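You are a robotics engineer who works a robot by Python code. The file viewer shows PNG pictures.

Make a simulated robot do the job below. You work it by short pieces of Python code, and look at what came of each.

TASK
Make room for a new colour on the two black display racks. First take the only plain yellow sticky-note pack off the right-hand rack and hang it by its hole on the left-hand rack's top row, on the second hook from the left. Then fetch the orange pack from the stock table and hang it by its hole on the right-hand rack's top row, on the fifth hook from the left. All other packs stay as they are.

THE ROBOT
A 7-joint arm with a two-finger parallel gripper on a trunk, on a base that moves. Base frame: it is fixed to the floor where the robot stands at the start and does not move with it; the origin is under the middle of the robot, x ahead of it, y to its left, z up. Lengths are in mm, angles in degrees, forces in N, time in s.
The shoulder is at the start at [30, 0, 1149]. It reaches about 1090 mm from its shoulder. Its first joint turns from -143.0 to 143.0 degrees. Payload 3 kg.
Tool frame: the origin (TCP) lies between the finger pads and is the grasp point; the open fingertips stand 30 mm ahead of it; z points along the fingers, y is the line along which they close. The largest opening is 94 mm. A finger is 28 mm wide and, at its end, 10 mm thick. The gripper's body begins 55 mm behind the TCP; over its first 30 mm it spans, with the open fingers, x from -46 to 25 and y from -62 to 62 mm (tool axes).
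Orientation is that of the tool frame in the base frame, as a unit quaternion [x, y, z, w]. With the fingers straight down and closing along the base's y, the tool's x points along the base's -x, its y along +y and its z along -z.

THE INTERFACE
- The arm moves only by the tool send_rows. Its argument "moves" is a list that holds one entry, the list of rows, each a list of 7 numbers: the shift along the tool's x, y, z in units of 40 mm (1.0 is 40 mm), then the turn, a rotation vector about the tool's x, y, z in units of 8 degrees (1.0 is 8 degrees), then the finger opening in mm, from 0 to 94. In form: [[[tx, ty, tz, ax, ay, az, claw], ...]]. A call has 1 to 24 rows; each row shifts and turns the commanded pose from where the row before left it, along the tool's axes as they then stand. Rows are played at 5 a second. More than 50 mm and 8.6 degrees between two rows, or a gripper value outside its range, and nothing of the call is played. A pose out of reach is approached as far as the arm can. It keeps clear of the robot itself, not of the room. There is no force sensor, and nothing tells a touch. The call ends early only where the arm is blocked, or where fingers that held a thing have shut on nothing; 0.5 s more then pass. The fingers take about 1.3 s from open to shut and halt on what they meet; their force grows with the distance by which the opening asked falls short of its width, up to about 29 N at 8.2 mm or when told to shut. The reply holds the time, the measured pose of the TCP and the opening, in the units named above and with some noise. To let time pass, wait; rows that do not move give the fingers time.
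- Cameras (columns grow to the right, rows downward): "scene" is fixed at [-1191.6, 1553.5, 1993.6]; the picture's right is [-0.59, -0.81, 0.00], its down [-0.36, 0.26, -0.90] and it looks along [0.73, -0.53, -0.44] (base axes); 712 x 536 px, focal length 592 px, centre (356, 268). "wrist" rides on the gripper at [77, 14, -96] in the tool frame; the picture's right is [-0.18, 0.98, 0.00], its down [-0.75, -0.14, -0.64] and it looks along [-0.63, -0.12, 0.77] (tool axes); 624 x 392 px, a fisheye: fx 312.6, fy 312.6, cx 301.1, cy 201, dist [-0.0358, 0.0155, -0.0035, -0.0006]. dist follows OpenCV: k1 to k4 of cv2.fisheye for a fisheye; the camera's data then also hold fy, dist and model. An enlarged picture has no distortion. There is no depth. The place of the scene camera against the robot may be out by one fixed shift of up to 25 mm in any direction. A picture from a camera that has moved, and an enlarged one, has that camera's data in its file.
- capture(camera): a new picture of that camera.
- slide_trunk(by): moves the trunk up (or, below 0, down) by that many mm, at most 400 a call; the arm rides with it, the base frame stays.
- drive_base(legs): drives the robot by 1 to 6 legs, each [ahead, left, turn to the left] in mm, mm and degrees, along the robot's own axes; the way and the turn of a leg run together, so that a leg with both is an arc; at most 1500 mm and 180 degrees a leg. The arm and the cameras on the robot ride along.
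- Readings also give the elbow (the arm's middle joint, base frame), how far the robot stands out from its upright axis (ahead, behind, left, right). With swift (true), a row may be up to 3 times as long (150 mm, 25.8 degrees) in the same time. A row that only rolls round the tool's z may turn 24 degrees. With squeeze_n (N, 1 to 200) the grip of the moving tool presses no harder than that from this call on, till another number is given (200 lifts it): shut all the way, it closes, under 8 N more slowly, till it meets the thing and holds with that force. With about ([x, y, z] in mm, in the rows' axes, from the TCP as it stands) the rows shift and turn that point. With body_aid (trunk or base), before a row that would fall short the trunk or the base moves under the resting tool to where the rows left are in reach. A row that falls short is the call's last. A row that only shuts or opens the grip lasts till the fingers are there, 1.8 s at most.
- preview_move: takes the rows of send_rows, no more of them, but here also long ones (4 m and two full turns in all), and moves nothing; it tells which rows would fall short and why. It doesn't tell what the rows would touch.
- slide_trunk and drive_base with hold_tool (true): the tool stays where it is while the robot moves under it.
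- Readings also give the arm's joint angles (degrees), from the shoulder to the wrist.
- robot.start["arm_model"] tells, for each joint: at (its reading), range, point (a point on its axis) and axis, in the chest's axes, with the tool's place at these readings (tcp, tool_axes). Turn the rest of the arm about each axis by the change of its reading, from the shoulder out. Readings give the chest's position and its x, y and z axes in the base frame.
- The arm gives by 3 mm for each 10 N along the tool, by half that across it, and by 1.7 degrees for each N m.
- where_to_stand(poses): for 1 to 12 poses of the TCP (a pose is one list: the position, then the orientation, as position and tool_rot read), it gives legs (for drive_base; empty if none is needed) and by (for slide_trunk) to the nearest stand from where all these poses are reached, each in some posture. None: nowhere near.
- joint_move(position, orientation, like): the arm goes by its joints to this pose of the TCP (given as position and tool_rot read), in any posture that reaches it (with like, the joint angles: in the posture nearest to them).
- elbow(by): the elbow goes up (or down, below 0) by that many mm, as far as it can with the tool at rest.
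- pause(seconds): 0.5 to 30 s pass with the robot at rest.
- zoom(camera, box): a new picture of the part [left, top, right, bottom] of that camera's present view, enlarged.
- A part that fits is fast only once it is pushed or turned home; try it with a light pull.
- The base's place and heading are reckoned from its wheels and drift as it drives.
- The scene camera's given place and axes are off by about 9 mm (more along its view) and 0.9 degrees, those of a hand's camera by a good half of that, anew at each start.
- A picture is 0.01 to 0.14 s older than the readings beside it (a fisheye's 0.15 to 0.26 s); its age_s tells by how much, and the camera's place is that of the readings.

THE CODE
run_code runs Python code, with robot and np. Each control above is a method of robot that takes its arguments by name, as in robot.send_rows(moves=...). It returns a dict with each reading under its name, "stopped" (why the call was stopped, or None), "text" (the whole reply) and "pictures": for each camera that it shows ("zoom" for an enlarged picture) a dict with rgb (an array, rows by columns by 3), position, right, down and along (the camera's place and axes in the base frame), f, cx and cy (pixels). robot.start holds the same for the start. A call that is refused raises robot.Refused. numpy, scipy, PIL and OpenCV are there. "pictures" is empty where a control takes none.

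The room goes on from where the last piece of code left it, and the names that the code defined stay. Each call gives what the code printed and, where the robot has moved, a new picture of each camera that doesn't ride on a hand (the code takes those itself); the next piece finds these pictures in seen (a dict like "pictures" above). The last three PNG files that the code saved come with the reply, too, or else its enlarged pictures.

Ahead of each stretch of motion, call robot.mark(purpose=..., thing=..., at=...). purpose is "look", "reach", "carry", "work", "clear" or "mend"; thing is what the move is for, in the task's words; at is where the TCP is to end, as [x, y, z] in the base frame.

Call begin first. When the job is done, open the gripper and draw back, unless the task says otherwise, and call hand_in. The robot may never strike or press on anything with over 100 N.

Request:
begin()

```text
The code runs in /workdir/runs/start0.
t: 0.0
position: [449.8, -181.4, 1370.6]
tool_rot: [0.0, 1.0, 0.0, 0.0]
gripper_width: 94.0
joint angles: [8.6, 4.7, 11.2, 19.4, -21.8, 29.1, -13.4]
elbow: [231.2, -130.5, 1670.7]
trunk travel left (down, up): [-241.0, 149.0]
robot x, y, heading: [-2.9, 2.3, -0.0]
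stands out: [512.0, 298.0, 271.0, 271.0]
chest position: [2.2, -1.7, 1233.4]
chest axes: [[1.0, 0.0, -0.0017], [0.0, 1.0, 0.0006], [0.0017, -0.0006, 1.0]]
at 0 s; pictures: scene
```

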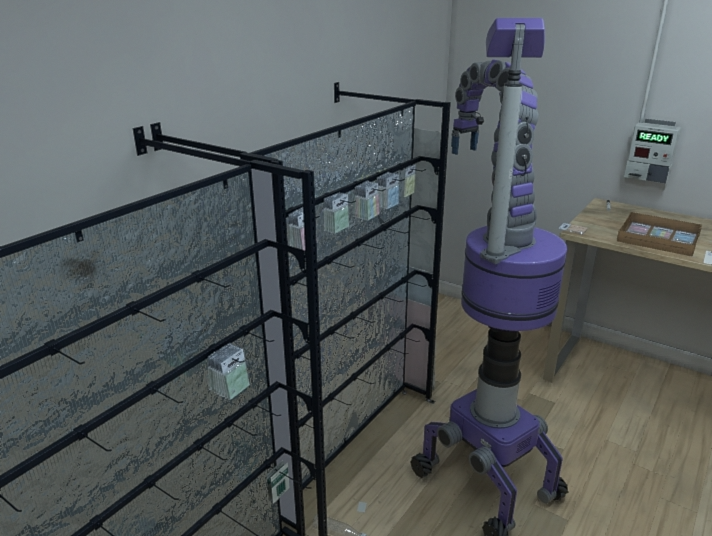

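```python
import pprint
for k,v in robot.start.items():
    if k!='pictures': print(k, v)
from PIL import Image
def save(p,name,scale=1):
    im=Image.fromarray(np.asarray(p['rgb']).astype(np.uint8))
    if scale!=1: im=im.resize((int(im.width*scale),int(im.height*scale)),Image.LANCZOS)
    im.save(name)
sc=robot.start['pictures']['scene']
print({k:v for k,v in sc.items() if k!='rgb'})
z1=robot.zoom(camera='scene',box=[270,130,450,270])
z2=robot.zoom(camera='scene',box=[550,170,712,290])
w=robot.capture(camera='wrist')
print(w['text'])
print({k:v for k,v in w['pictures']['wrist'].items() if k!='rgb'})
print({k:v for k,v in z1['pictures']['zoom'].items() if k!='rgb'}, z1['pictures']['zoom']['rgb'].shape)
save(z1['pictures']['zoom'],'a.png');save(z2['pictures']['zoom'],'b.png');save(w['pictures']['wrist'],'c.png',2)
```

```text
stopped None
text t: 0.0
position: [449.8, -181.4, 1370.6]
tool_rot: [0.0, 1.0, 0.0, 0.0]
gripper_width: 94.0
joint angles: [8.6, 4.7, 11.2, 19.4, -21.8, 29.1, -13.4]
elbow: [231.2, -130.5, 1670.7]
trunk travel left (down, up): [-241.0, 149.0]
robot x, y, heading: [-2.9, 2.3, -0.0]
stands out: [512.0, 298.0, 271.0, 271.0]
chest position: [2.2, -1.7, 1233.4]
chest axes: [[1.0, 0.0, -0.0017], [0.0, 1.0, 0.0006], [0.0017, -0.0006, 1.0]]
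t 0.0
position [449.8, -181.4, 1370.6]
tool_rot [0.0, 1.0, 0.0, 0.0]
gripper_width 94.0
joint angles [8.6, 4.7, 11.2, 19.4, -21.8, 29.1, -13.4]
elbow [231.2, -130.5, 1670.7]
trunk travel left (down, up) [-241.0, 149.0]
robot x, y, heading [-2.9, 2.3, -0.0]
stands out [512.0, 298.0, 271.0, 271.0]
chest position [2.2, -1.7, 1233.4]
chest axes [[1.0, 0.0, -0.0017], [0.0, 1.0, 0.0006], [0.0017, -0.0006, 1.0]]
arm_model {'at': [8.64, 4.74, 11.24, 19.39, -21.77, 29.09, -13.36], 'range': [[-141.0, 141.0], [-24.0, 37.0], [-36.0, 36.0], [-17.0, 37.0], [-164.0, 164.0], [-39.0, 39.0], [-172.0, 172.0]], 'point': [[28.1, 0.7, -84.1], [44.3, -1.7, 136.1], [74.9, -19.8, 267.1], [229.7, -128.9, 435.7], [296.0, -144.7, 432.6], [444.0, -179.8, 334.5], [444.2, -179.9, 274.5]], 'axis': [[0.0017, -0.0006, -1.0], [0.4505, 2.966, -0.0009], [1.9177, -0.2915, -0.4874], [0.9236, 3.5988, 1.4817], [0.9719, -0.2308, -0.0452], [0.6932, 2.9188, -0.0004], [0.0022, -0.0007, -1.0]], 'slides': [False, False, False, False, False, False, False], 'tcp': [444.5, -180.0, 139.5], 'tool_axes': [[-1.0, 0.0, -0.0022], [0.0, 1.0, -0.0007], [0.0022, -0.0007, -1.0]]}
{'position': array([-1191.6,  1553.5,  1993.6]), 'right': array([-0.587 , -0.8096,  0.    ]), 'down': array([-0.3559,  0.2581, -0.8982]), 'along': array([ 0.7271, -0.5272, -0.4397]), 'f': 591.7, 'cx': 356.0, 'cy': 268.0, 'age_s': 0.067}
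taken
{'position': array([ 371.5, -166.3, 1465.7]), 'right': array([1.849e-01, 9.828e-01, 3.000e-04]), 'down': array([ 0.7543, -0.1421,  0.641 ]), 'along': array([ 0.63  , -0.1183, -0.7676]), 'f': 312.6, 'cx': 301.1, 'cy': 201.0, 'fy': 312.6, 'dist': array([-0.0358,  0.0155, -0.0035, -0.0006]), 'model': 'fisheye', 'age_s': 0.16}
{'position': array([-1191.6,  1553.5,  1993.6]), 'right': array([-0.587 , -0.8096,  0.    ]), 'down': array([-0.3559,  0.2581, -0.8982]), 'along': array([ 0.7271, -0.5272, -0.4397]), 'f': 2265.4, 'cx': 340.7, 'cy': 528.3, 'age_s': 0.067} (536, 712, 3)
at 0 s; pictures: a.png, b.png, c.png
```

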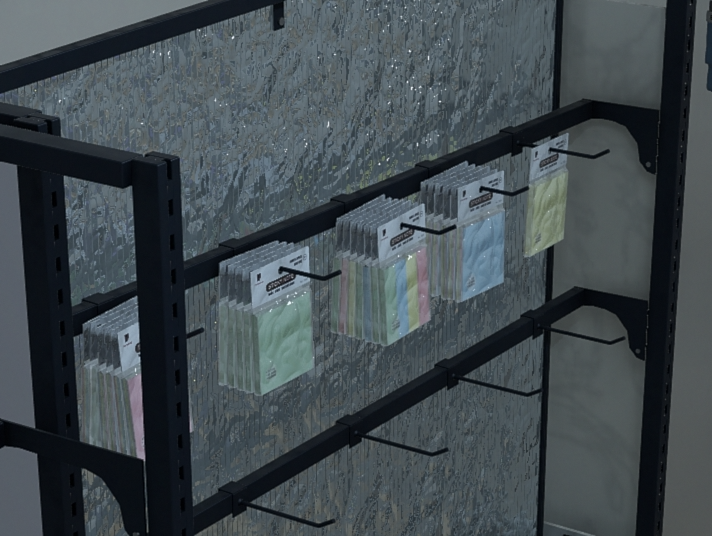

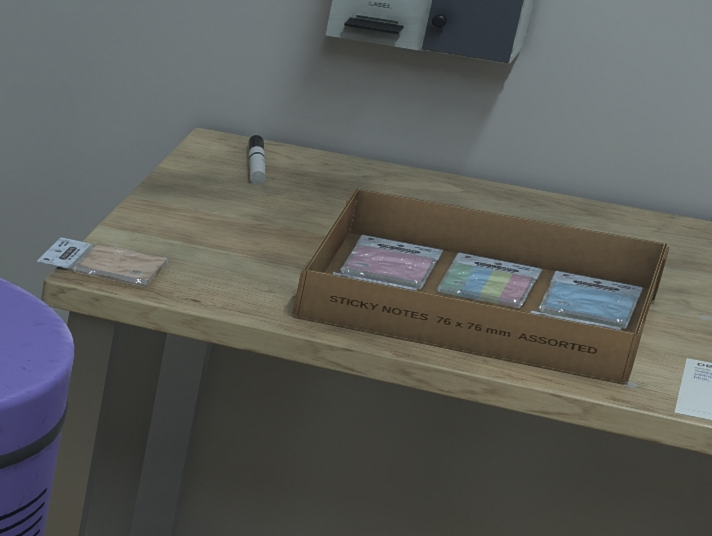

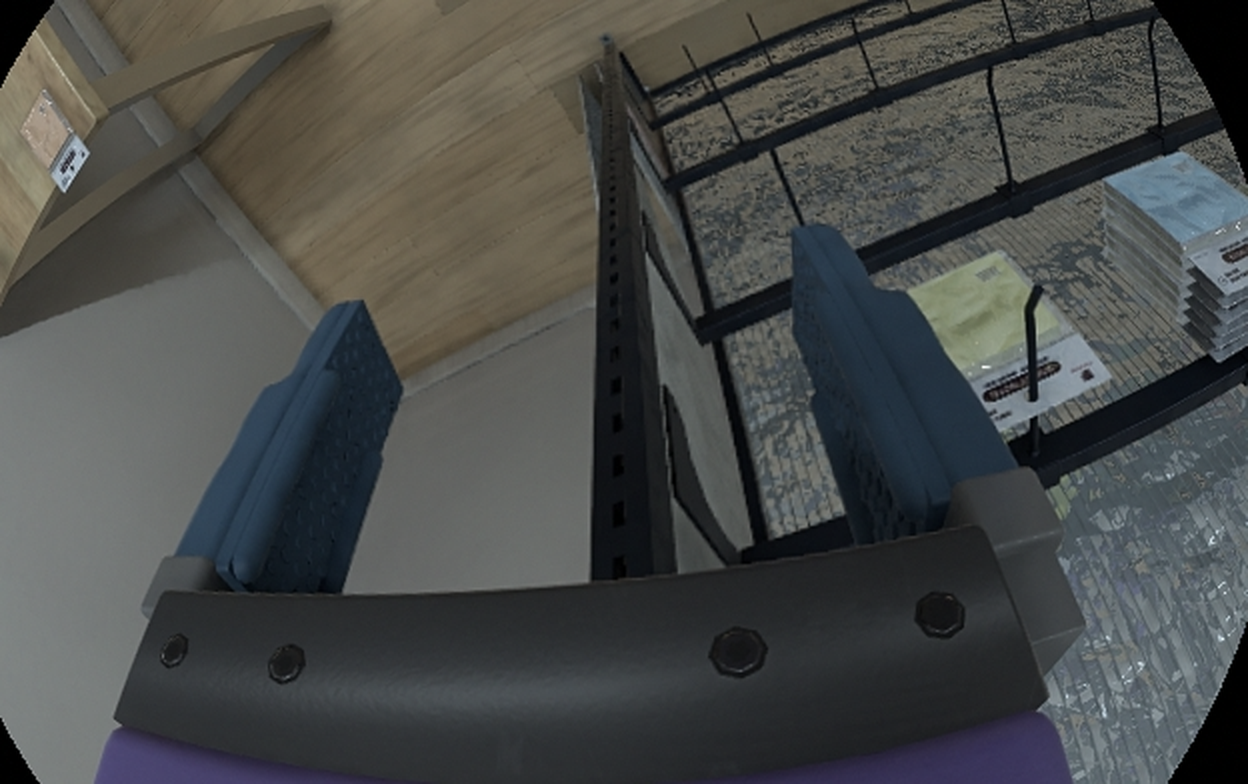

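```python
import cv2
from scipy.spatial.transform import Rotation as Rot
np.set_printoptions(precision=3,suppress=True,linewidth=160)
def ray(p,u,v):
    if p.get('model')=='fisheye':
        K=np.array([[p['f'],0,p['cx']],[0,p['fy'],p['cy']],[0,0,1.]])
        x=(u-p['cx'])/p['f'];y=(v-p['cy'])/p['fy'];rd=np.hypot(x,y);th=rd;k=p['dist']
        for i in range(20): th=rd/(1+k[0]*th**2+k[1]*th**4+k[2]*th**6+k[3]*th**8)
        c=np.array([x/rd*np.sin(th),y/rd*np.sin(th),np.cos(th)])
    else:
        c=np.array([(u-p['cx'])/p['f'],(v-p['cy'])/p['f'],1.])
    d=c[0]*np.array(p['right'])+c[1]*np.array(p['down'])+c[2]*np.array(p['along'])
    return np.array(p['position'],float),d/np.linalg.norm(d)
def proj(p,X):
    d=np.array(X,float)-np.array(p['position'])
    c=np.array([d@p['right'],d@p['down'],d@p['along']])
    if p.get('model')=='fisheye':
        r=np.hypot(c[0],c[1]);th=np.arctan2(r,c[2]);k=p['dist']
        rd=th*(1+k[0]*th**2+k[1]*th**4+k[2]*th**6+k[3]*th**8)
        return np.array([p['cx']+p['f']*rd*c[0]/r,p['cy']+p['fy']*rd*c[1]/r])
    return np.array([p['cx']+p['f']*c[0]/c[2],p['cy']+p['f']*c[1]/c[2]])
def tri(rs):
    A=np.zeros((3,3));b=np.zeros(3)
    for o,d in rs:
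        M=np.eye(3)-np.outer(d,d);A+=M;b+=M@o
    X=np.linalg.solve(A,b)
    return X,[float(np.linalg.norm(np.cross(X-o,d))) for o,d in rs]
def plane(r,ax,val):
    o,d=r;return o+d*(val-o[ax])/d[ax]
def Z(cam,box,name=None,scale=1):
    p=robot.zoom(camera=cam,box=box)['pictures']['zoom']
    if name: save(p,name,scale)
    return p
w0=w['pictures']['wrist']
za=Z('scene',[370,145,450,205],'a.png')
zb=Z('wrist',[440,110,600,250],'b.png')
zc=Z('scene',[0,220,300,440],'c.png')
print(zb['rgb'].shape)
```

```text
(624, 624, 3)
at 0 s; pictures: a.png, b.png, c.png
```

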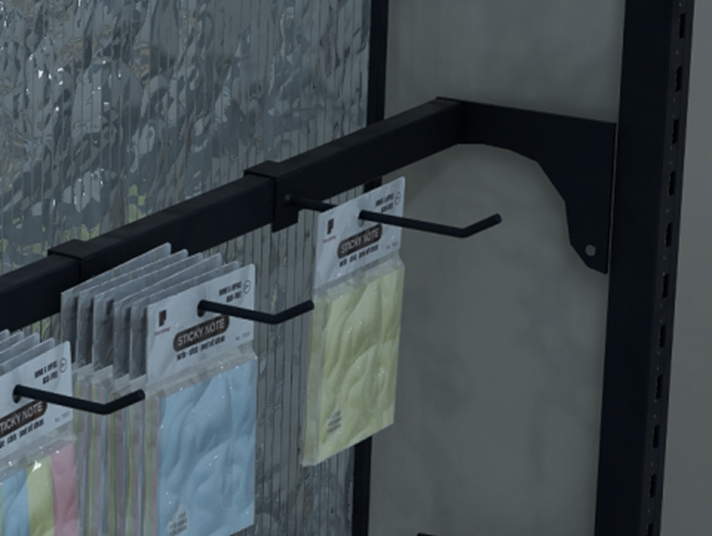

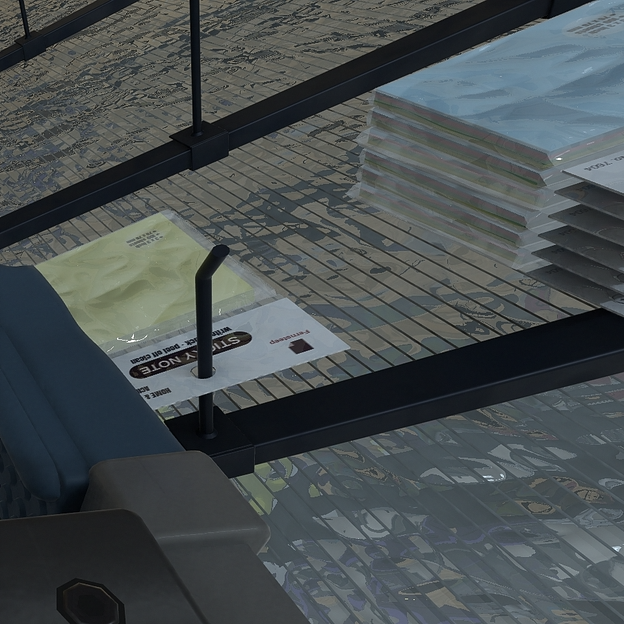

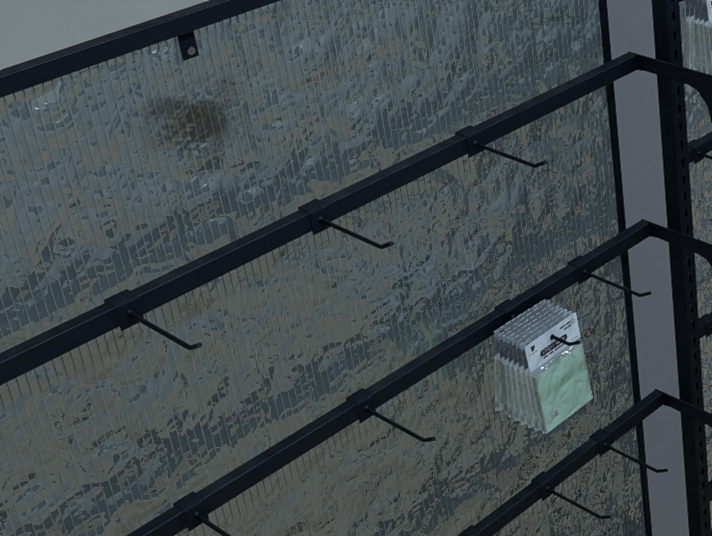

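```python
pts={'tip':((497,218),(221,250)),'bend':((464,233),(203,277)),'hole':((363,215),(205,371)),'base':((288,199),(206,434)),'tl':((318,212),(350,347)),'bl':((305,468),(170,208))}
for k,(a,b) in pts.items():
    print(k,tri([ray(za,*a),ray(zb,*b)]))
zd=Z('wrist',[0,30,70,110],'a.png')
ze=Z('scene',[550,210,600,248],'b.png')
zf=Z('scene',[0,100,460,536],'c.png')
```

```text
tip (array([ 493.3  ,  -19.764, 1302.835]), [9.831244266287522, 9.831244266287827])
bend (array([ 509.631,  -14.602, 1293.141]), [9.294919949087205, 9.294919949087111])
hole (array([ 559.275,    3.106, 1291.463]), [9.875124470068853, 9.875124470068682])
base (array([ 598.633,   15.641, 1291.654]), [9.5267687158294, 9.52676871582939])
tl (array([ 545.684,   42.285, 1302.688]), [9.976188822853095, 9.976188822853235])
bl (array([ 542.482,   44.55 , 1184.835]), [9.92366165733692, 9.923661657336917])
at 0 s; pictures: a.png, b.png, c.png
```

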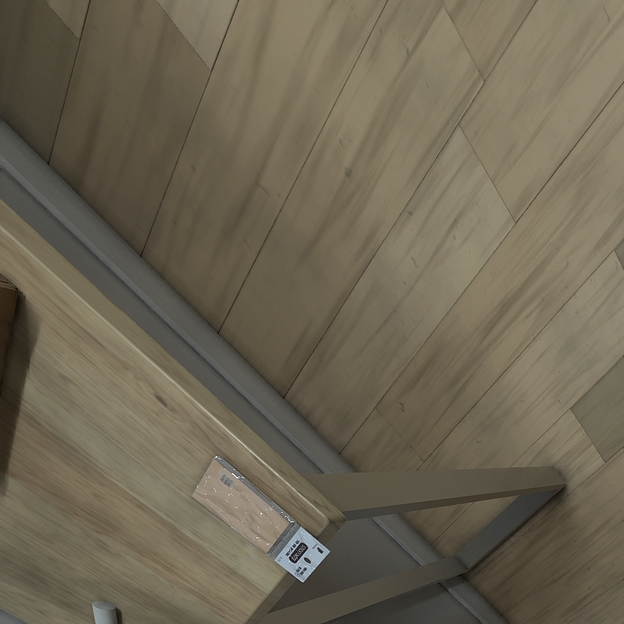

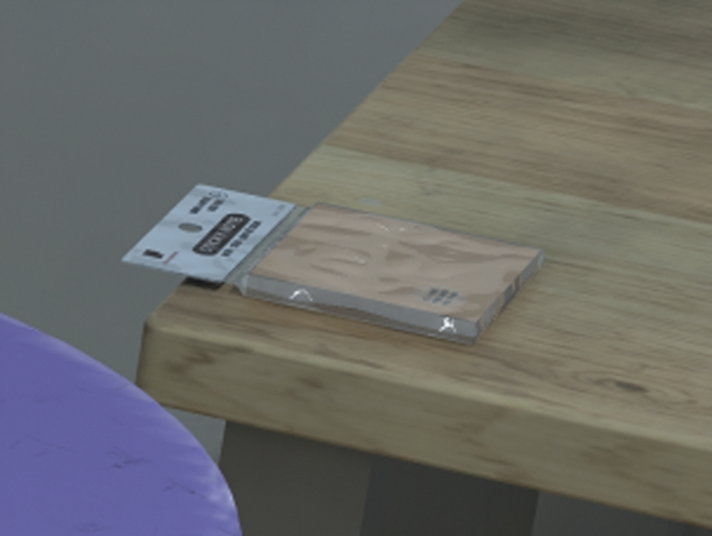

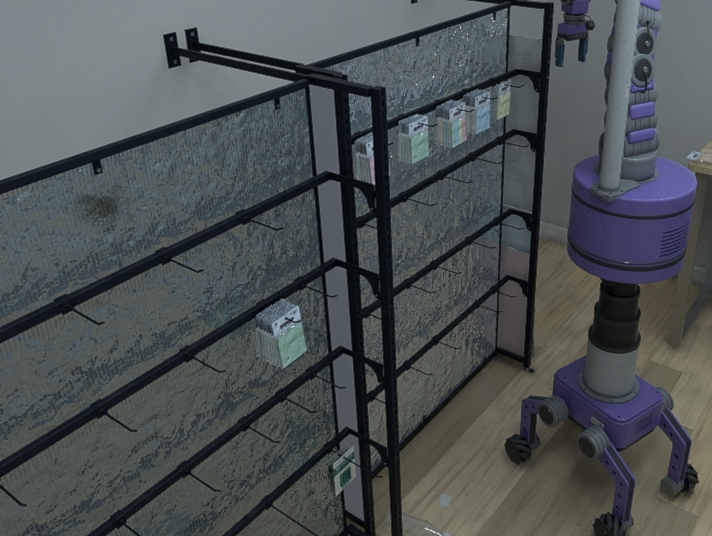

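```python
zg=Z('scene',[435,100,515,160],'a.png')
for s in (1,-1):
    print(proj(zg,[449.8,-181.4+s*52,1340.6]))
for k,(a,b) in pts.items():
    print(k,plane(ray(za,*a),2,1292),plane(ray(zb,*b),2,1292))
for k,a,b in [('hl',(122,261),(330,551)),('hr',(198,183),(303,583)),('hole',(190,227),(307,560)),('bl',(477,320),(217,458)),('br',(541,248),(193,496))]:
    print(k,tri([ray(ze,*a),ray(zd,*b)]))
for zz in (1292,1282):
  for k,a in [('L5b',(475,146)),('L4b',(321,219)),('L3b',(131,314)),('L5bend',(536,165)),('L4bend',(381,247)),('L3bend',(189,348))]:
    print(k,plane(ray(zc,*a),2,zz))
zh=Z('scene',[230,140,390,300],'b.png')
zi=Z('scene',[260,380,468,536],'c.png')
```

```text
[184.233 535.402]
[347.174 498.799]
tip [ 543.376  -57.247 1292.   ] [ 489.916  -19.95  1292.   ]
bend [ 534.594  -29.231 1292.   ] [ 499.901  -22.357 1292.   ]
hole [ 583.135  -10.522 1292.   ] [ 545.482   -7.188 1292.   ]
base [ 623.124    0.886 1292.   ] [ 583.67     5.384 1292.   ]
tl [ 598.948    3.149 1292.   ] [ 542.949   42.965 1292.   ]
bl [ 330.474  237.337 1292.   ] [ 470.99   -41.223 1292.   ]
hl (array([ 351.696, -747.095,  927.014]), [3.157867515659739, 3.157867515659899])
hr (array([ 377.236, -820.84 ,  928.785]), [4.171344809388234, 4.171344809388141])
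hole (array([ 354.74 , -786.837,  928.413]), [3.670911335800121, 3.6709113357998944])
bl (array([ 247.004, -790.068,  927.874]), [6.276657397896231, 6.276657397896374])
br (array([ 270.345, -858.696,  929.012]), [6.37306151883, 6.373061518829823])
L5b [ 155.949 1077.303 1292.   ]
L4b [  94.777 1264.265 1292.   ]
L3b [  24.937 1453.673 1292.   ]
L5bend [  75.497 1042.176 1292.   ]
L4bend [   7.12  1234.519 1292.   ]
L3bend [ -59.703 1424.774 1292.   ]
L5b [ 175.156 1070.516 1282.   ]
L4b [ 113.112 1260.142 1282.   ]
L3b [  42.277 1452.251 1282.   ]
L5bend [  93.557 1034.888 1282.   ]
L4bend [  24.206 1229.972 1282.   ]
L3bend [ -43.57  1422.939 1282.   ]
at 0 s; pictures: a.png, b.png, c.png
```

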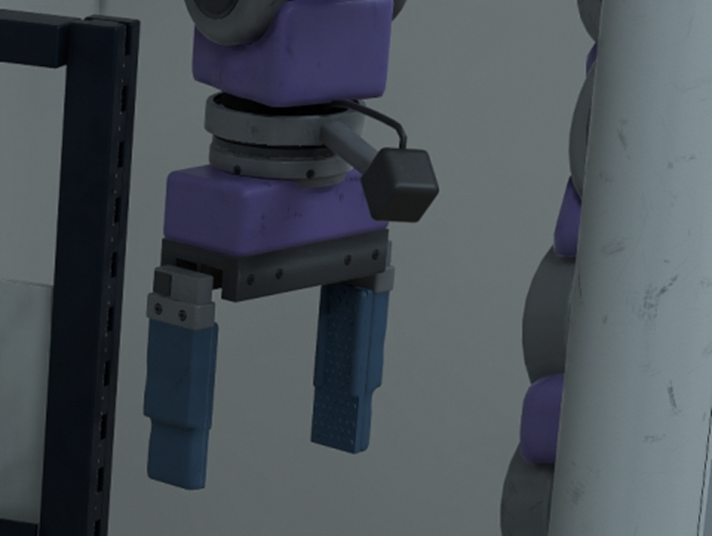

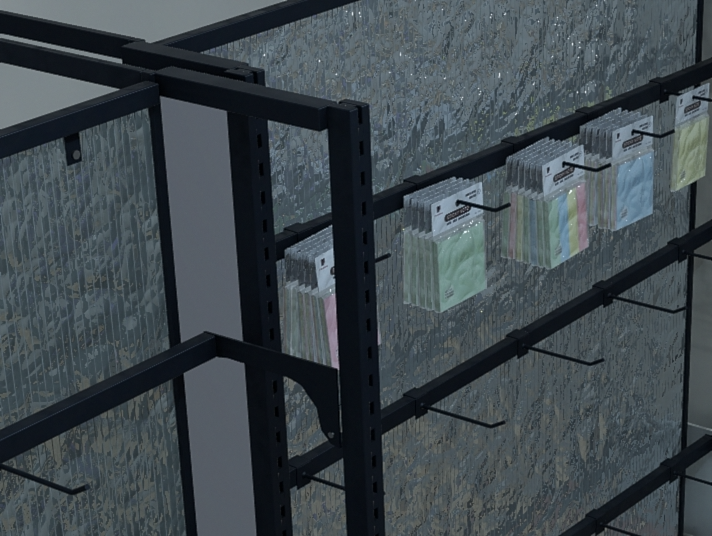

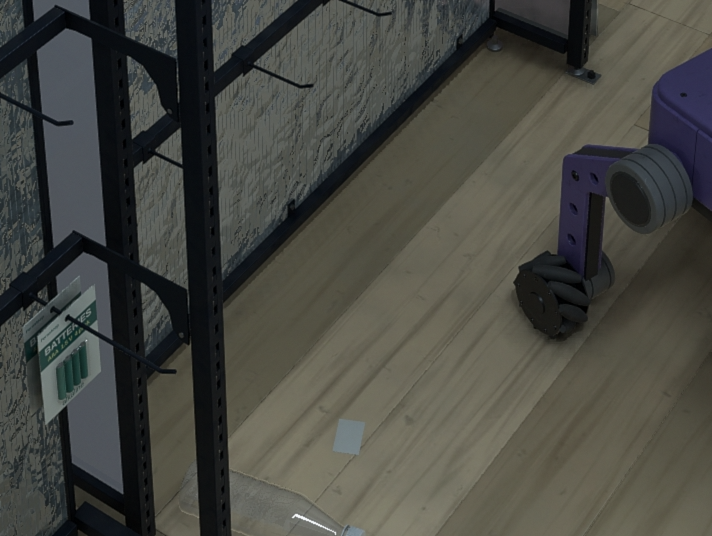

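```python
from scipy.optimize import least_squares
def corr(p,x):
    q=dict(p);R=Rot.from_rotvec(np.radians(x[:3])).as_matrix()
    for k in('right','down','along'): q[k]=R@np.array(p[k])
    q['position']=np.array(p['position'])+x[3:6];return q
pairs=[(za,a,zb,b) for a,b in pts.values()]+[(ze,a,zd,b) for a,b in [((122,261),(330,551)),((198,183),(303,583)),((190,227),(307,560))]]
def res(x):
    r=list(x[:3]/0.6)+list(x[3:6]/12)
    g=corr(zg,x)
    r+=list((proj(g,[449.8,-181.4+52,1340.6])-[177,483])/4)+list((proj(g,[449.8,-181.4-52,1340.6])-[340,446])/4)
    for p,a,q,b in pairs: r.append(tri([ray(corr(p,x),*a),ray(q,*b)])[1][0]/5)
    # vertical posts
    for p,a,q,b in [(zh,(329,135),zi,(199,530)),(za,(627,5),zi,(568,40))]:
        n=np.cross(ray(corr(p,x),*a)[1],ray(corr(q,x),*b)[1]);r.append(np.degrees(n[2]/np.linalg.norm(n))/0.15)
    return r
s=least_squares(res,np.zeros(6));xs=s.x;print(xs,np.array(s.fun))
S=lambda p:corr(p,xs)
th=np.radians(18.8);A=np.array([np.cos(th),np.sin(th),0]);B=np.array([-np.sin(th),np.cos(th),0]);U=np.array([0,0,1.])
room=lambda X:np.array([X@A,X@B,X[2]])
for k,(a,b) in pts.items():
    X,e=tri([ray(S(za),*a),ray(zb,*b)]);print(k,X,room(X),e)
for k,a,b in [('hl',(122,261),(330,551)),('hr',(198,183),(303,583)),('hole',(190,227),(307,560)),('bl',(477,320),(217,458)),('br',(541,248),(193,496))]:
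    X,e=tri([ray(S(ze),*a),ray(zd,*b)]);print(k,X,room(X),e)
zz=1276
for k,a in [('L5b',(475,146)),('L4b',(321,219)),('L3b',(131,314)),('L5bend',(536,165)),('L4bend',(381,247)),('L3bend',(189,348))]:
    print(k,room(plane(ray(S(zc),*a),2,zz)))
for k,a,h in [('bottle cap',(355,533),35),('bottle bottom',(190,490),35),('R post foot',(578,72),0),('R back foot',(494,46),0),('paper',(349,436),0),('wheel',(556,335),0)]:
    X=plane(ray(S(zi),*a),2,h);print(k,X,room(X))
def quat(z,x):
    z=np.array(z,float);z/=np.linalg.norm(z);x=np.array(x,float);x=x-z*(x@z);x/=np.linalg.norm(x)
    return Rot.from_matrix(np.c_[x,np.cross(z,x),z]).as_quat()
W=lambda a,b,z:A*a+B*b+U*z
for xx in (U,-U):
    q=quat(A,xx)
    r=robot.where_to_stand(poses=[list(map(float,W(a,-180,1225)))+list(map(float,q)) for a in (380,450,520)])
    print(r['text'])
```

```text
[ 0.355  0.132 -0.195 -1.552  3.264 -7.195] [ 0.591  0.22  -0.326 -0.129  0.272 -0.6   -0.129  0.205 -0.174  0.202  0.029  0.101  0.097  0.228  0.077  0.183  0.783  0.729  0.78   0.112 -0.537]
tip [ 492.756  -16.502 1288.072] [ 461.149 -174.42  1288.072] [0.146947168360571, 0.14694716836074243]
bend [ 509.318  -11.623 1278.478] [ 478.4   -175.139 1278.478] [0.5071334509798778, 0.5071334509799552]
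hole [ 558.993    5.287 1277.857] [ 530.875 -175.139 1277.857] [0.48655705083382156, 0.4865570508339298]
base [ 598.121   17.308 1278.74 ] [ 571.788 -176.369 1278.74 ] [1.142253869503382, 1.1422538695039024]
tl [ 544.481   44.994 1289.928] [ 529.933 -132.874 1289.928] [0.3840799878851298, 0.3840799878852091]
bl [ 542.395   48.158 1168.966] [ 528.977 -129.206 1168.966] [0.9143608229195581, 0.9143608229197392]
hl [ 353.883 -772.534  894.572] [  86.042 -845.363  894.572] [3.9152121336667807, 3.9152121336669277]
hr [ 380.815 -849.686  895.649] [  86.674 -927.078  895.649] [3.643931911684971, 3.6439319116849376]
hole [ 357.149 -813.509  896.006] [  75.929 -885.204  896.006] [3.9006672126705153, 3.9006672126708084]
bl [ 245.029 -811.487  898.952] [ -29.558 -847.158  898.952] [2.0351196903910815, 2.035119690391152]
br [ 269.344 -882.61   899.603] [ -29.461 -922.322  899.603] [2.5448165625177532, 2.544816562517826]
L5b [ 495.6    970.546 1276.   ]
L4b [ 500.695 1166.731 1276.   ]
L3b [ 498.41  1368.789 1276.   ]
L5bend [ 407.709  963.53  1276.   ]
L4bend [ 407.626 1167.12  1276.   ]
L3bend [ 408.314 1369.002 1276.   ]
bottle cap [ 83.266 596.359  35.   ] [271.01  537.709  35.   ]
bottle bottom [243.794 715.501  35.   ] [461.369 598.762  35.   ]
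R post foot [ 565.952 -188.063    0.   ] [ 475.152 -360.416    0.   ]
R back foot [ 689.281 -125.835   -0.   ] [ 611.955 -341.253   -0.   ]
paper [221.759 501.737   0.   ] [371.621 403.503   0.   ]
wheel [193.297 190.768   0.   ] [244.462 118.298   0.   ]
legs: [[0.0, 150.0, 0.0]]
by: 0.0
legs: [[0.0, 150.0, 0.0]]
by: 0.0
at 0 s; pictures: scene
```

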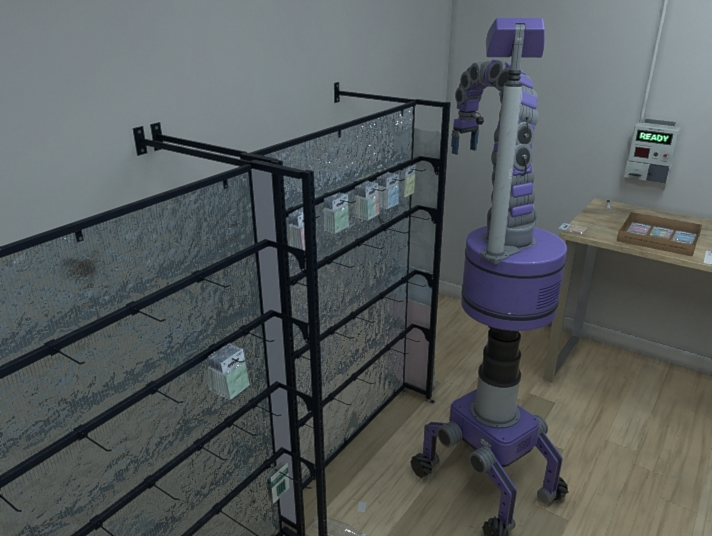

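```python
am=robot.start['arm_model'];q0=np.array(am['at']);lo=np.array(am['range'])[:,0];hi=np.array(am['range'])[:,1]
def rx(a):return Rot.from_rotvec([np.radians(a),0,0]).as_matrix()
def ry(a):return Rot.from_rotvec([0,np.radians(a),0]).as_matrix()
def rz(a):return Rot.from_rotvec([0,0,np.radians(a)]).as_matrix()
def fk(q,L):
    p=np.array([28.1,0.7,-84.1]);R=rz(-q[0]);P=[p.copy()];allp=[p.copy()]
    def seg(l0,l,n,M):
        nonlocal p,R
        for i in range(n):
            p=p+R[:,2]*(l0 if i==0 else l);R=R@M;allp.append(p.copy())
        P.append(p.copy())
    seg(L[0],L[1],3,ry(q[1]));seg(L[2],L[3],2,rx(q[2]));seg(L[4],L[5],4,ry(q[3]));seg(L[6],0,1,rz(q[4]));seg(L[7],L[8],3,ry(q[5]));seg(60,0,1,rz(q[6]))
    p=p+R[:,2]*135
    return p,R,np.array(P),np.array(allp)
s=least_squares(lambda L:np.r_[(fk(q0,L)[2]-np.array(am['point'])).ravel(),(L-68)*0.02],np.ones(9)*68);LL=s.x
print(LL,np.abs(s.fun).max());print(fk(q0,LL)[:2])
def ik(p,R,qi,wc=3):
    mid=(lo+hi)/2;hw=(hi-lo)/2
    def f(q):
        pp,RR,_,_=fk(q,LL)
        return np.r_[pp-p,np.degrees(Rot.from_matrix(RR@R.T).as_rotvec())*5,wc*((q-mid)/hw)**3*0.3, q[2]*0.03]
    s=least_squares(f,np.clip(qi,lo+.1,hi-.1),bounds=(lo,hi));return s.x,np.linalg.norm(s.fun[:6])
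Rup=Rot.from_quat(quat([1,0,0],[0,0,1])).as_matrix();Rdn=Rot.from_quat(quat([1,0,0],[0,0,-1])).as_matrix()
for tr in (0,-200):
  for y in (-180,-350):
    for x in (600,750,850):
        p=np.array([x,y,1225-1233-tr])
        print(tr,y,x,'dn',*ik(p,Rdn,[10,10,0,25,0,-20,0]),'\n     up',*ik(p,Rup,[10,10,0,25,-150,20,-10]),*ik(p,Rup,[10,10,0,25,0,-20,-160]))
```

```text
[89.484 65.935 69.359 67.072 69.173 67.852 68.224 61.44  67.941] 0.4296841048223746
(array([ 444.211, -179.891,  139.501]), array([[-1.   ,  0.   ,  0.001],
       [ 0.   ,  1.   ,  0.   ],
       [-0.001,  0.   , -1.   ]]))
0 -180 600 dn [ 32.51   14.082   7.066  35.206 -41.394 -28.665 -10.391] 0.005445008550194097 
     up [  27.529   14.112  -29.239   36.842 -164.      34.654   44.799] 0.012644660438866627 [  31.554   13.312  -10.533   35.906  -17.234  -33.357 -166.359] 0.00878420708230581
0 -180 750 dn [ 21.562  17.893   0.782  26.409 -24.269 -23.552   7.49 ] 0.0010113677772591505 
     up [  49.135   16.043  -36.      23.047 -164.      22.027   34.151] 7.359230140674086 [  28.846   17.671  -10.098   26.315  -12.759  -24.346 -163.951] 0.0032745617010134028
0 -180 850 dn [ 18.105  22.159   0.021  18.502 -23.015 -17.598  14.388] 0.0002456004304742397 
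     up [  67.791   27.178  -36.       7.243 -164.       8.591   -6.327] 16.069083214471984 [  20.763   22.157   -2.419   18.478  -20.635  -17.622 -165.182] 0.0040116317677946454
0 -350 600 dn [ 48.704  16.964   2.752  28.096 -54.751 -25.797  11.416] 0.0014280964252872705 
     up [  55.898   15.217  -36.      31.114 -164.      33.051   45.021] 50.62336809797692 [  53.345   16.687   -5.324   28.304  -45.128  -27.771 -163.714] 0.004627900548543751
0 -350 750 dn [ 37.828  21.475   0.154  19.622 -44.552 -20.533  24.924] 0.00032668414999890695 
     up [  68.08    19.018  -36.      17.835 -164.      18.978   22.714] 72.64441986450514 [  39.891   21.463   -1.827   19.622  -42.496  -20.635 -154.694] 0.0031642845028656704
0 -350 850 dn [ 32.261  26.875   0.047  10.235 -50.439 -14.652  41.05 ] 0.0011504035109763005 
     up [  29.873   26.872    1.813   10.23   -51.927  -14.814 -138.361] 0.002461930193966772 [  29.873   26.872    1.813   10.23   -51.927  -14.814 -138.361] 0.002461936013319005
-200 -180 600 dn [ 30.852   4.293   1.852  33.704 -36.752 -20.385  15.572] 0.003670749644491172 
     up [  23.989    6.125  -36.      37.    -164.      28.901   64.968] 41.694538709736754 [  32.409    3.954   -8.509   33.916  -29.485  -23.242 -150.077] 0.005668034836823977
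-200 -180 750 dn [ 21.58   10.962   0.177  24.853 -30.746 -15.504  21.943] 0.0004305478519217509 
     up [  46.497    8.782  -36.      22.54  -164.      17.146   48.765] 46.865159604544196 [  28.463   10.73    -8.487   24.769  -24.598  -16.685 -148.51 ] 0.0029712136191644145
-200 -180 850 dn [ 17.988  16.432  -0.     16.867 -35.79  -10.625  31.477] 2.02738162508183e-05 
     up [  22.342   16.412   -3.697   16.805  -32.411  -10.784 -146.761] 0.004094298326845438 [  22.342   16.412   -3.697   16.805  -32.411  -10.784 -146.761] 0.0040943453402854475
-200 -350 600 dn [ 48.793   9.374   1.162  26.899 -59.943 -20.671  35.858] 0.0008366071084834319 
     up [  52.403    8.43   -36.      31.573 -164.      30.467   59.9  ] 87.46102991461012 [  51.428    9.247   -2.685   26.993  -55.585  -21.865 -141.696] 0.00279324052517566
-200 -350 750 dn [ 37.696  15.53    0.008  18.155 -57.745 -15.441  47.565] 7.191158766565869e-05 
     up [  71.671   13.087  -36.      14.655 -164.      13.774   35.783] 89.48589129727323 [  39.113   15.517   -1.249   18.161  -56.283  -15.578 -132.078] 0.0020331976439711854
-200 -350 850 dn [ 32.632  22.128  -0.286   8.08  -76.227 -11.059  73.947] 0.0007761614100278622 
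     up [  32.52    22.127   -0.207    8.081  -76.3    -11.067 -106.047] 0.0007980716017512126 [  32.52    22.127   -0.207    8.081  -76.3    -11.067 -106.047] 0.0007980694542737705
at 0 s; pictures: none, as the robot has not moved
```

```python
zj=Z('wrist',[475,135,560,235],'a.png',1.5)
zk=Z('scene',[398,160,434,200],'b.png',1.5)
from PIL import ImageDraw
im=Image.fromarray(sc['rgb']).resize((1424,1072));d=ImageDraw.Draw(im)
for (a0,b0) in [(-270,-440),(-300,400),(-330,1280)]:
    P=[tuple(2*proj(S(sc),W(a0+da,b0+db,0))) for da,db in[(298,271),(298,-271),(-298,-271),(-298,271),(298,271)]]
    d.line(P,fill='red',width=2)
im.save('c.png')
for a in [(145,322),(700,440),(462,3)]: print(room(plane(ray(S(ze),*a),2,889)))
for a in [(710,425),(195,129)]: print(room(plane(ray(S(z2['pictures']['zoom']),*a),2,889)))
```

```text
[  66.928 -802.734  889.   ]
[-112.142 -807.416  889.   ]
[   67.399 -1165.375   889.   ]
[-566.065 -811.94   889.   ]
[   67.327 -1384.375   889.   ]
at 0 s; pictures: a.png, b.png, c.png
```

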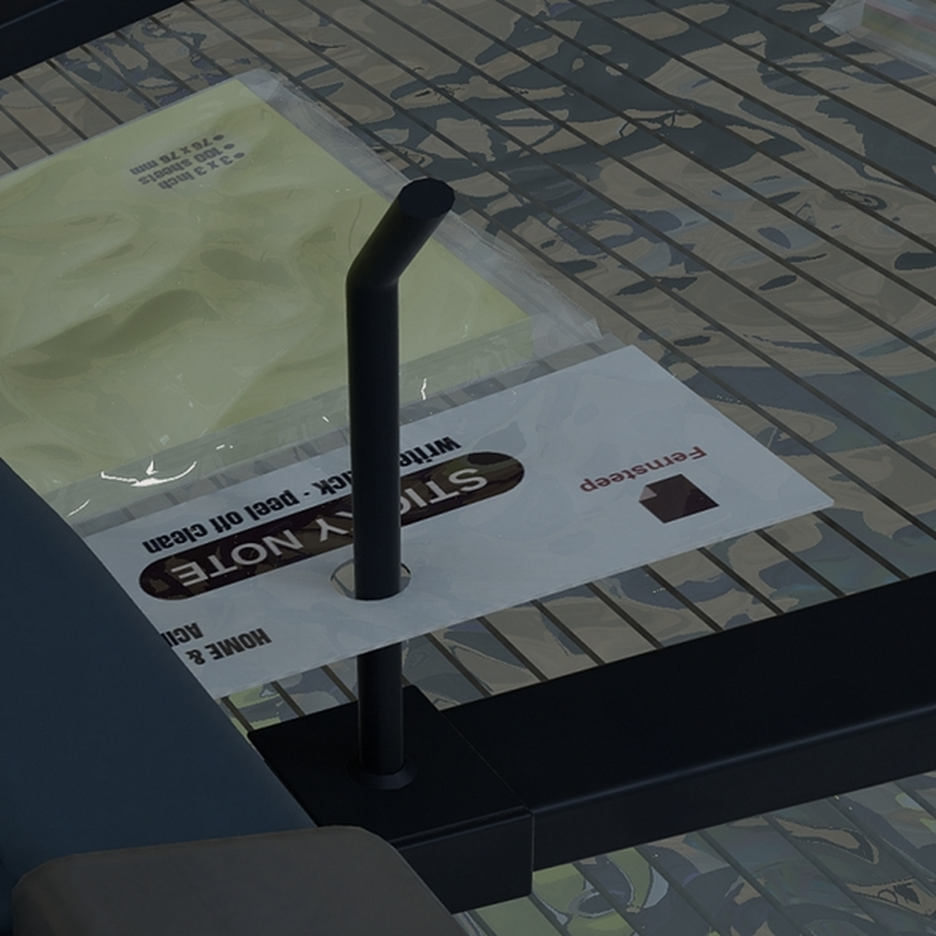

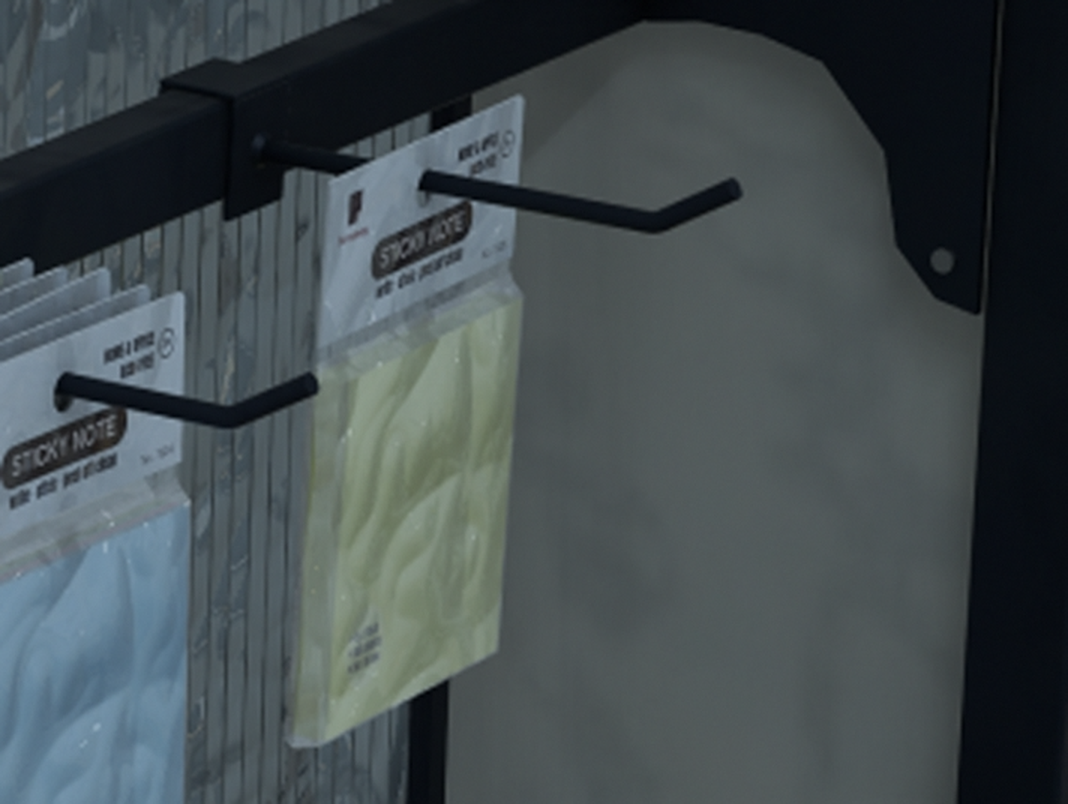

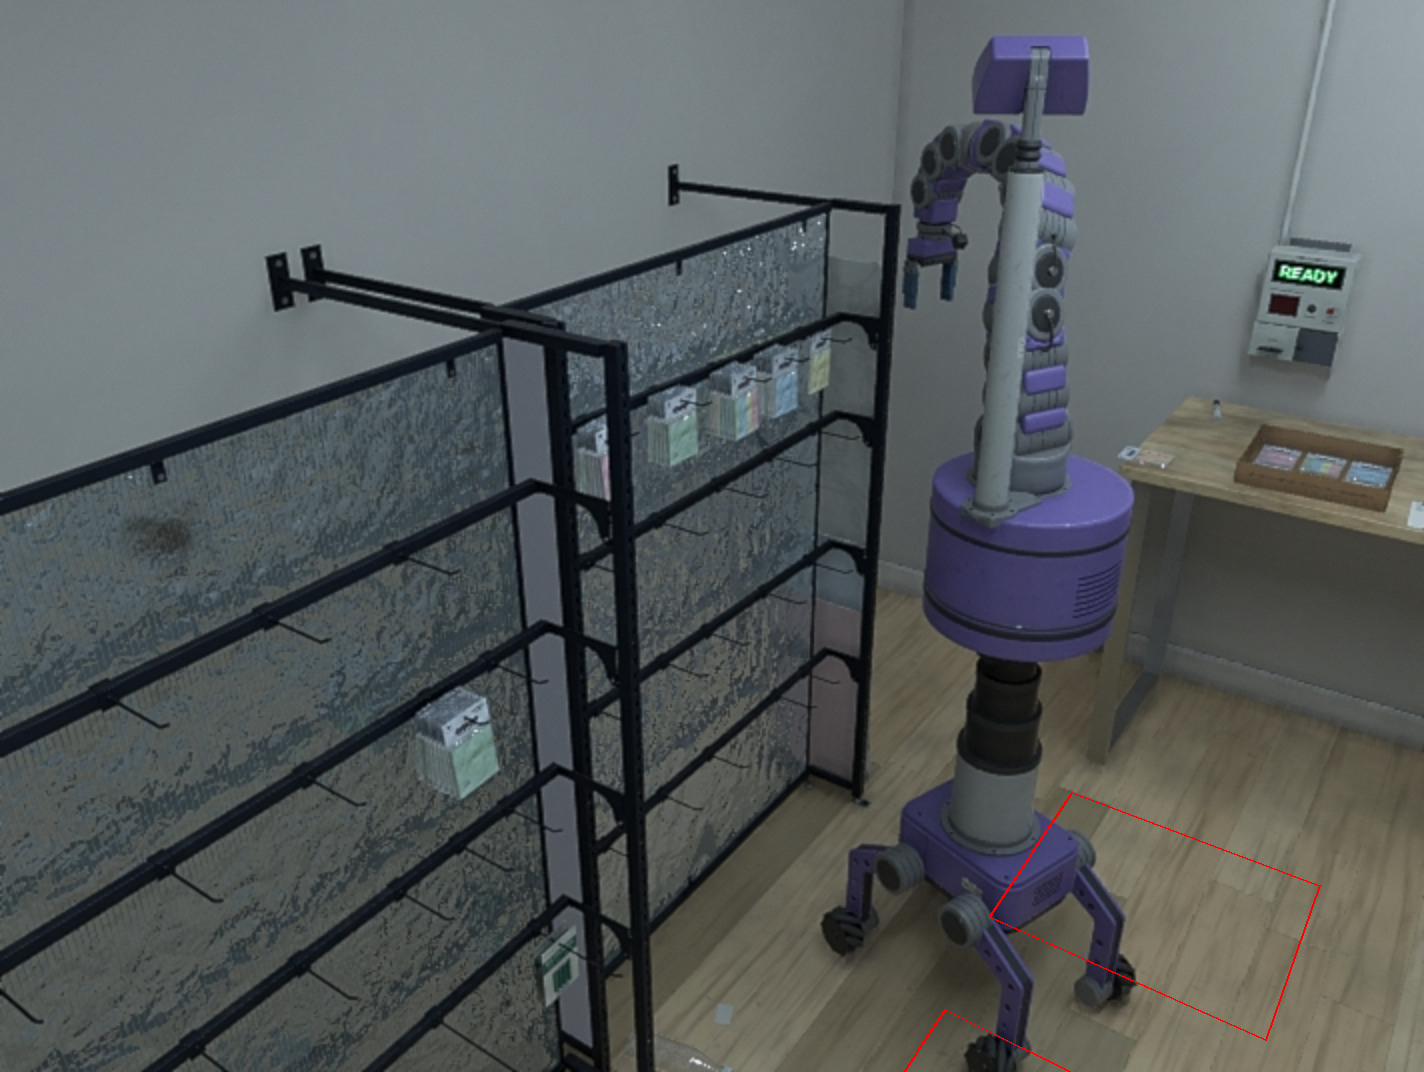

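```python
H={}
for k,(a,b) in {'tip':((734,188),(426,200)),'bend':((654,222),(372,277)),'hole':((428,180),(377,584)),'base':((262,149),(381,760)),'tl':((329,179),(834,503)),'hbl':((321,347),(637,347))}.items():
    X,e=tri([ray(S(zk),*np.array(a)/1.5),ray(zj,*np.array(b)/1.5)]);H[k]=room(X);print(k,room(X),e)
dist=np.linalg.norm(W(*H['hole'])-zj['position']);print('wire',45/1.5/zj['f']*dist,'hole',80/1.5/zj['f']*dist)
st=robot.start
def upd(r):
    global st
    st=r
    print('t',r['t'],'stopped',r['stopped'],'room',room(np.array(r['position'])),'q',r['joint angles'],'grip',r['gripper_width'],'base',r['robot x, y, heading'],'trunk',r['trunk travel left (down, up)'])
    return r
def leg_to(X,head):
    x,y,h=st['robot x, y, heading'];d=rz(-h)[:2,:2]@(np.array(X[:2])-[x,y]);t=np.radians(head-h)
    if abs(t)>1e-4:
        V=np.array([[np.sin(t),-(1-np.cos(t))],[1-np.cos(t),np.sin(t)]])/t;d=np.linalg.solve(V,d)
    return [float(d[0]),float(d[1]),float(head-h)]
lg=leg_to(W(-280,-410,0),18.8);print(lg)
robot.mark(purpose='reach',thing='plain yellow sticky-note pack',at=[float(v) for v in W(515,-175,1228)])
upd(robot.drive_base(legs=[lg]))
upd(robot.slide_trunk(by=-180))
print(st['text'])
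```

```text
tip [ 461.079 -174.82  1288.306] [0.1075991512828015, 0.10759915128241287]
bend [ 478.616 -174.709 1278.318] [0.1037226745777815, 0.10372267457802145]
hole [ 531.568 -175.535 1278.256] [0.7584549803797769, 0.7584549803798107]
base [ 570.522 -175.587 1278.016] [0.6691799436491334, 0.6691799436491533]
tl [ 529.91  -132.839 1289.653] [0.9667312925819005, 0.9667312925818173]
hbl [ 529.621 -131.328 1255.417] [0.991969022971555, 0.9919690229717527]
wire 7.959721668442075 hole 14.150616299452578
[-207.72173745780538, -455.00703290076893, 18.8]
t 3.5 stopped None room [ 169.711 -592.502 1371.3  ] q [8.6, 4.8, 11.3, 19.3, -21.8, 29.2, -13.4] grip 94.0 base [-132.1, -488.7, 19.2] trunk [-241.0, 149.0]
t 6.3 stopped None room [ 168.889 -592.434 1190.9  ] q [8.7, 4.8, 11.2, 19.4, -21.7, 29.1, -13.4] grip 94.0 base [-132.3, -488.4, 19.2] trunk [-61.0, 329.0]
t: 6.3
position: [350.8, -506.4, 1190.9]
tool_rot: [-0.169, 0.986, 0.001, 0.0]
gripper_width: 94.0
joint angles: [8.7, 4.8, 11.2, 19.4, -21.7, 29.1, -13.4]
elbow: [131.2, -529.9, 1489.6]
trunk travel left (down, up): [-61.0, 329.0]
robot x, y, heading: [-132.3, -488.4, 19.2]
stands out: [512.0, 294.0, 264.0, 267.0]
chest position: [-131.0, -485.1, 1052.9]
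chest axes: [[0.9433, 0.3319, -0.0017], [-0.3319, 0.9433, 0.0005], [0.0018, 0.0001, 1.0]]
at 6 s; pictures: scene
```

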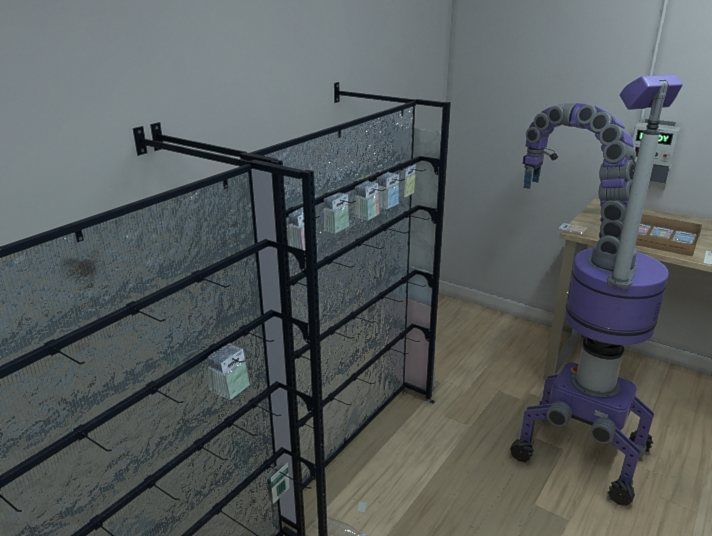

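```python
print({k:v for k,v in zj.items() if k!='rgb'},zj['rgb'].shape,dist)
def rplane(r,ax,val):
    o,d=r;return plane((room(o),room(d)),ax,val)
for px in [(331,578),(411,578),(377,600),(834,503),(637,347)]: print(rplane(ray(zj,*np.array(px)/1.5),0,531))
w1=robot.capture(camera='wrist')['pictures']['wrist'];save(w1,'a.png',2)
def tochest(p,R):
    C=np.array(st['chest axes']).T;return C.T@(np.array(p)-st['chest position']),C.T@R
RU=Rot.from_quat(quat(A,U)).as_matrix()
qi=[-40,8,0,28,50,-18,145]
for P in [(330,-250,1260),(330,-230,1280),(400,-175,1228),(515,-175,1228)]:
    q,e=ik(*tochest(W(*P),RU),qi);print(P,q,e)
q1,_=ik(*tochest(W(330,-245,1265),RU),qi)
C=np.array(st['chest axes']).T
for t in np.linspace(0,1,11):
    q=np.array(st['joint angles'])*(1-t)+q1*t;p,R,_,_=fk(q,LL);print(room(C@p+st['chest position']),room(C@R[:,2]),room(C@R[:,0]))
```

```text
{'position': array([ 371.5, -166.3, 1465.7]), 'right': array([0.185, 0.983, 0.   ]), 'down': array([ 0.754, -0.142,  0.641]), 'along': array([ 0.63 , -0.118, -0.768]), 'f': 1191.7, 'cx': -750.9, 'cy': 398.3, 'age_s': 0.16} (624, 624, 3) 316.1866770760807
[ 531.    -179.518 1276.238]
[ 531.    -172.404 1280.523]
[ 531.    -177.361 1282.195]
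[ 531.    -132.459 1290.04 ]
[ 531.    -130.771 1255.502]
(330, -250, 1260) [-29.336   3.551   8.97   33.398  27.669 -22.046 148.414] 0.005210984543143494
(330, -230, 1280) [-32.705   3.429   7.911  32.272  33.09  -21.037 145.608] 0.004560312247238339
(400, -175, 1228) [-36.222   9.259   7.408  27.851  33.223 -20.64  147.804] 0.0031180528027174997
(515, -175, 1228) [-29.678  14.823   4.332  19.967  36.17  -14.528 145.266] 0.0030342920602881417
[ 165.794 -592.401 1190.13 ] [-0.005  0.001 -1.   ] [-1.    -0.01   0.005]
[ 223.714 -534.15  1181.848] [ 0.187  0.058 -0.981] [-0.967  0.189 -0.173]
[ 271.083 -471.822 1181.784] [ 0.36   0.136 -0.923] [-0.865  0.419 -0.276]
[ 307.5   -410.871 1188.446] [ 0.51   0.216 -0.833] [-0.711  0.651 -0.267]
[ 333.67  -355.883 1199.697] [ 0.636  0.279 -0.719] [-0.526  0.839 -0.14 ]
[ 350.814 -310.153 1213.155] [ 0.742  0.313 -0.593] [-0.332  0.94   0.081]
[ 360.142 -275.552 1226.657] [ 0.829  0.312 -0.464] [-0.152  0.925  0.349]
[ 362.505 -252.645 1238.682] [ 0.9    0.274 -0.339] [-0.01   0.791  0.611]
[ 358.289 -240.917 1248.647] [ 0.954  0.204 -0.222] [0.071 0.564 0.823]
[ 347.503 -239.026 1256.988] [ 0.988  0.109 -0.11 ] [0.075 0.284 0.956]
[ 329.994 -245.004 1265.021] [ 1. -0.  0.] [0. 0. 1.]
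at 6 s; pictures: a.png
```

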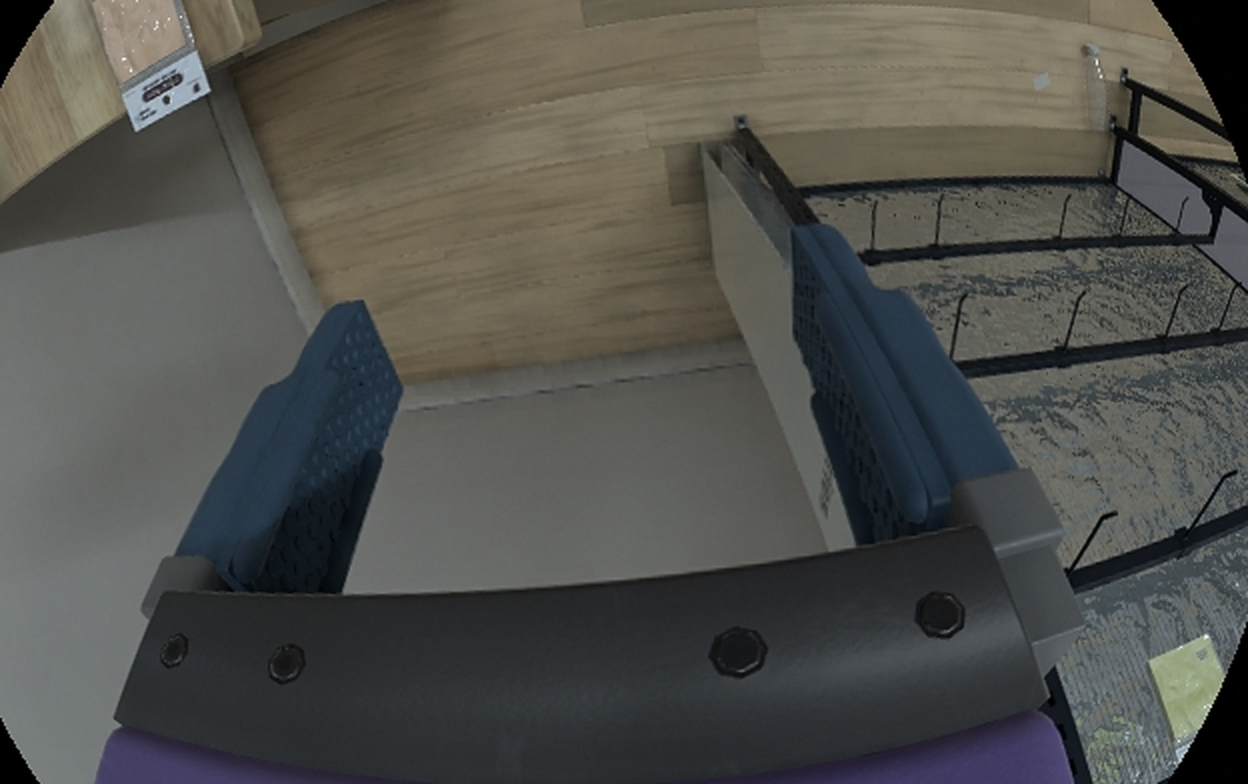

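```python
zo1=Z('wrist',[35,0,135,75],'c.png')
fl=lambda v:[float(x) for x in v]
P=(325,-240,1262)
q1,_=ik(*tochest(W(*P),RU),qi)
upd(robot.joint_move(position=fl(W(*P)),orientation=fl(quat(A,U)),like=fl(q1)))
print(st['text'])
w2=robot.capture(camera='wrist')['pictures']['wrist'];save(w2,'a.png',2);st2=st
for k in H: print(k,proj(w2,W(*H[k])))
```

```text
t 11.5 stopped None room [ 325.327 -240.577 1261.8  ] q [-31.3, 3.1, 11.9, 33.6, 27.2, -22.9, 143.3] grip 94.0 base [-132.3, -488.4, 19.2] trunk [-61.0, 329.0]
t: 11.5
position: [385.5, -122.9, 1261.8]
tool_rot: [0.698, 0.116, 0.697, -0.115]
gripper_width: 94.0
joint angles: [-31.3, 3.1, 11.9, 33.6, 27.2, -22.9, 143.3]
elbow: [90.2, -351.4, 1421.3]
trunk travel left (down, up): [-61.0, 329.0]
robot x, y, heading: [-132.3, -488.4, 19.2]
stands out: [639.0, 295.0, 264.0, 267.0]
chest position: [-131.7, -481.4, 1053.1]
chest axes: [[0.9433, 0.3319, -0.0017], [-0.3319, 0.9433, -0.0013], [0.0012, 0.0018, 1.0]]
tip [211.776  71.575]
bend [220.294  76.404]
hole [233.508  60.729]
base [240.552  52.418]
tl [190.895  61.868]
hbl [199.315  91.854]
at 12 s; pictures: scene, c.png, a.png
```

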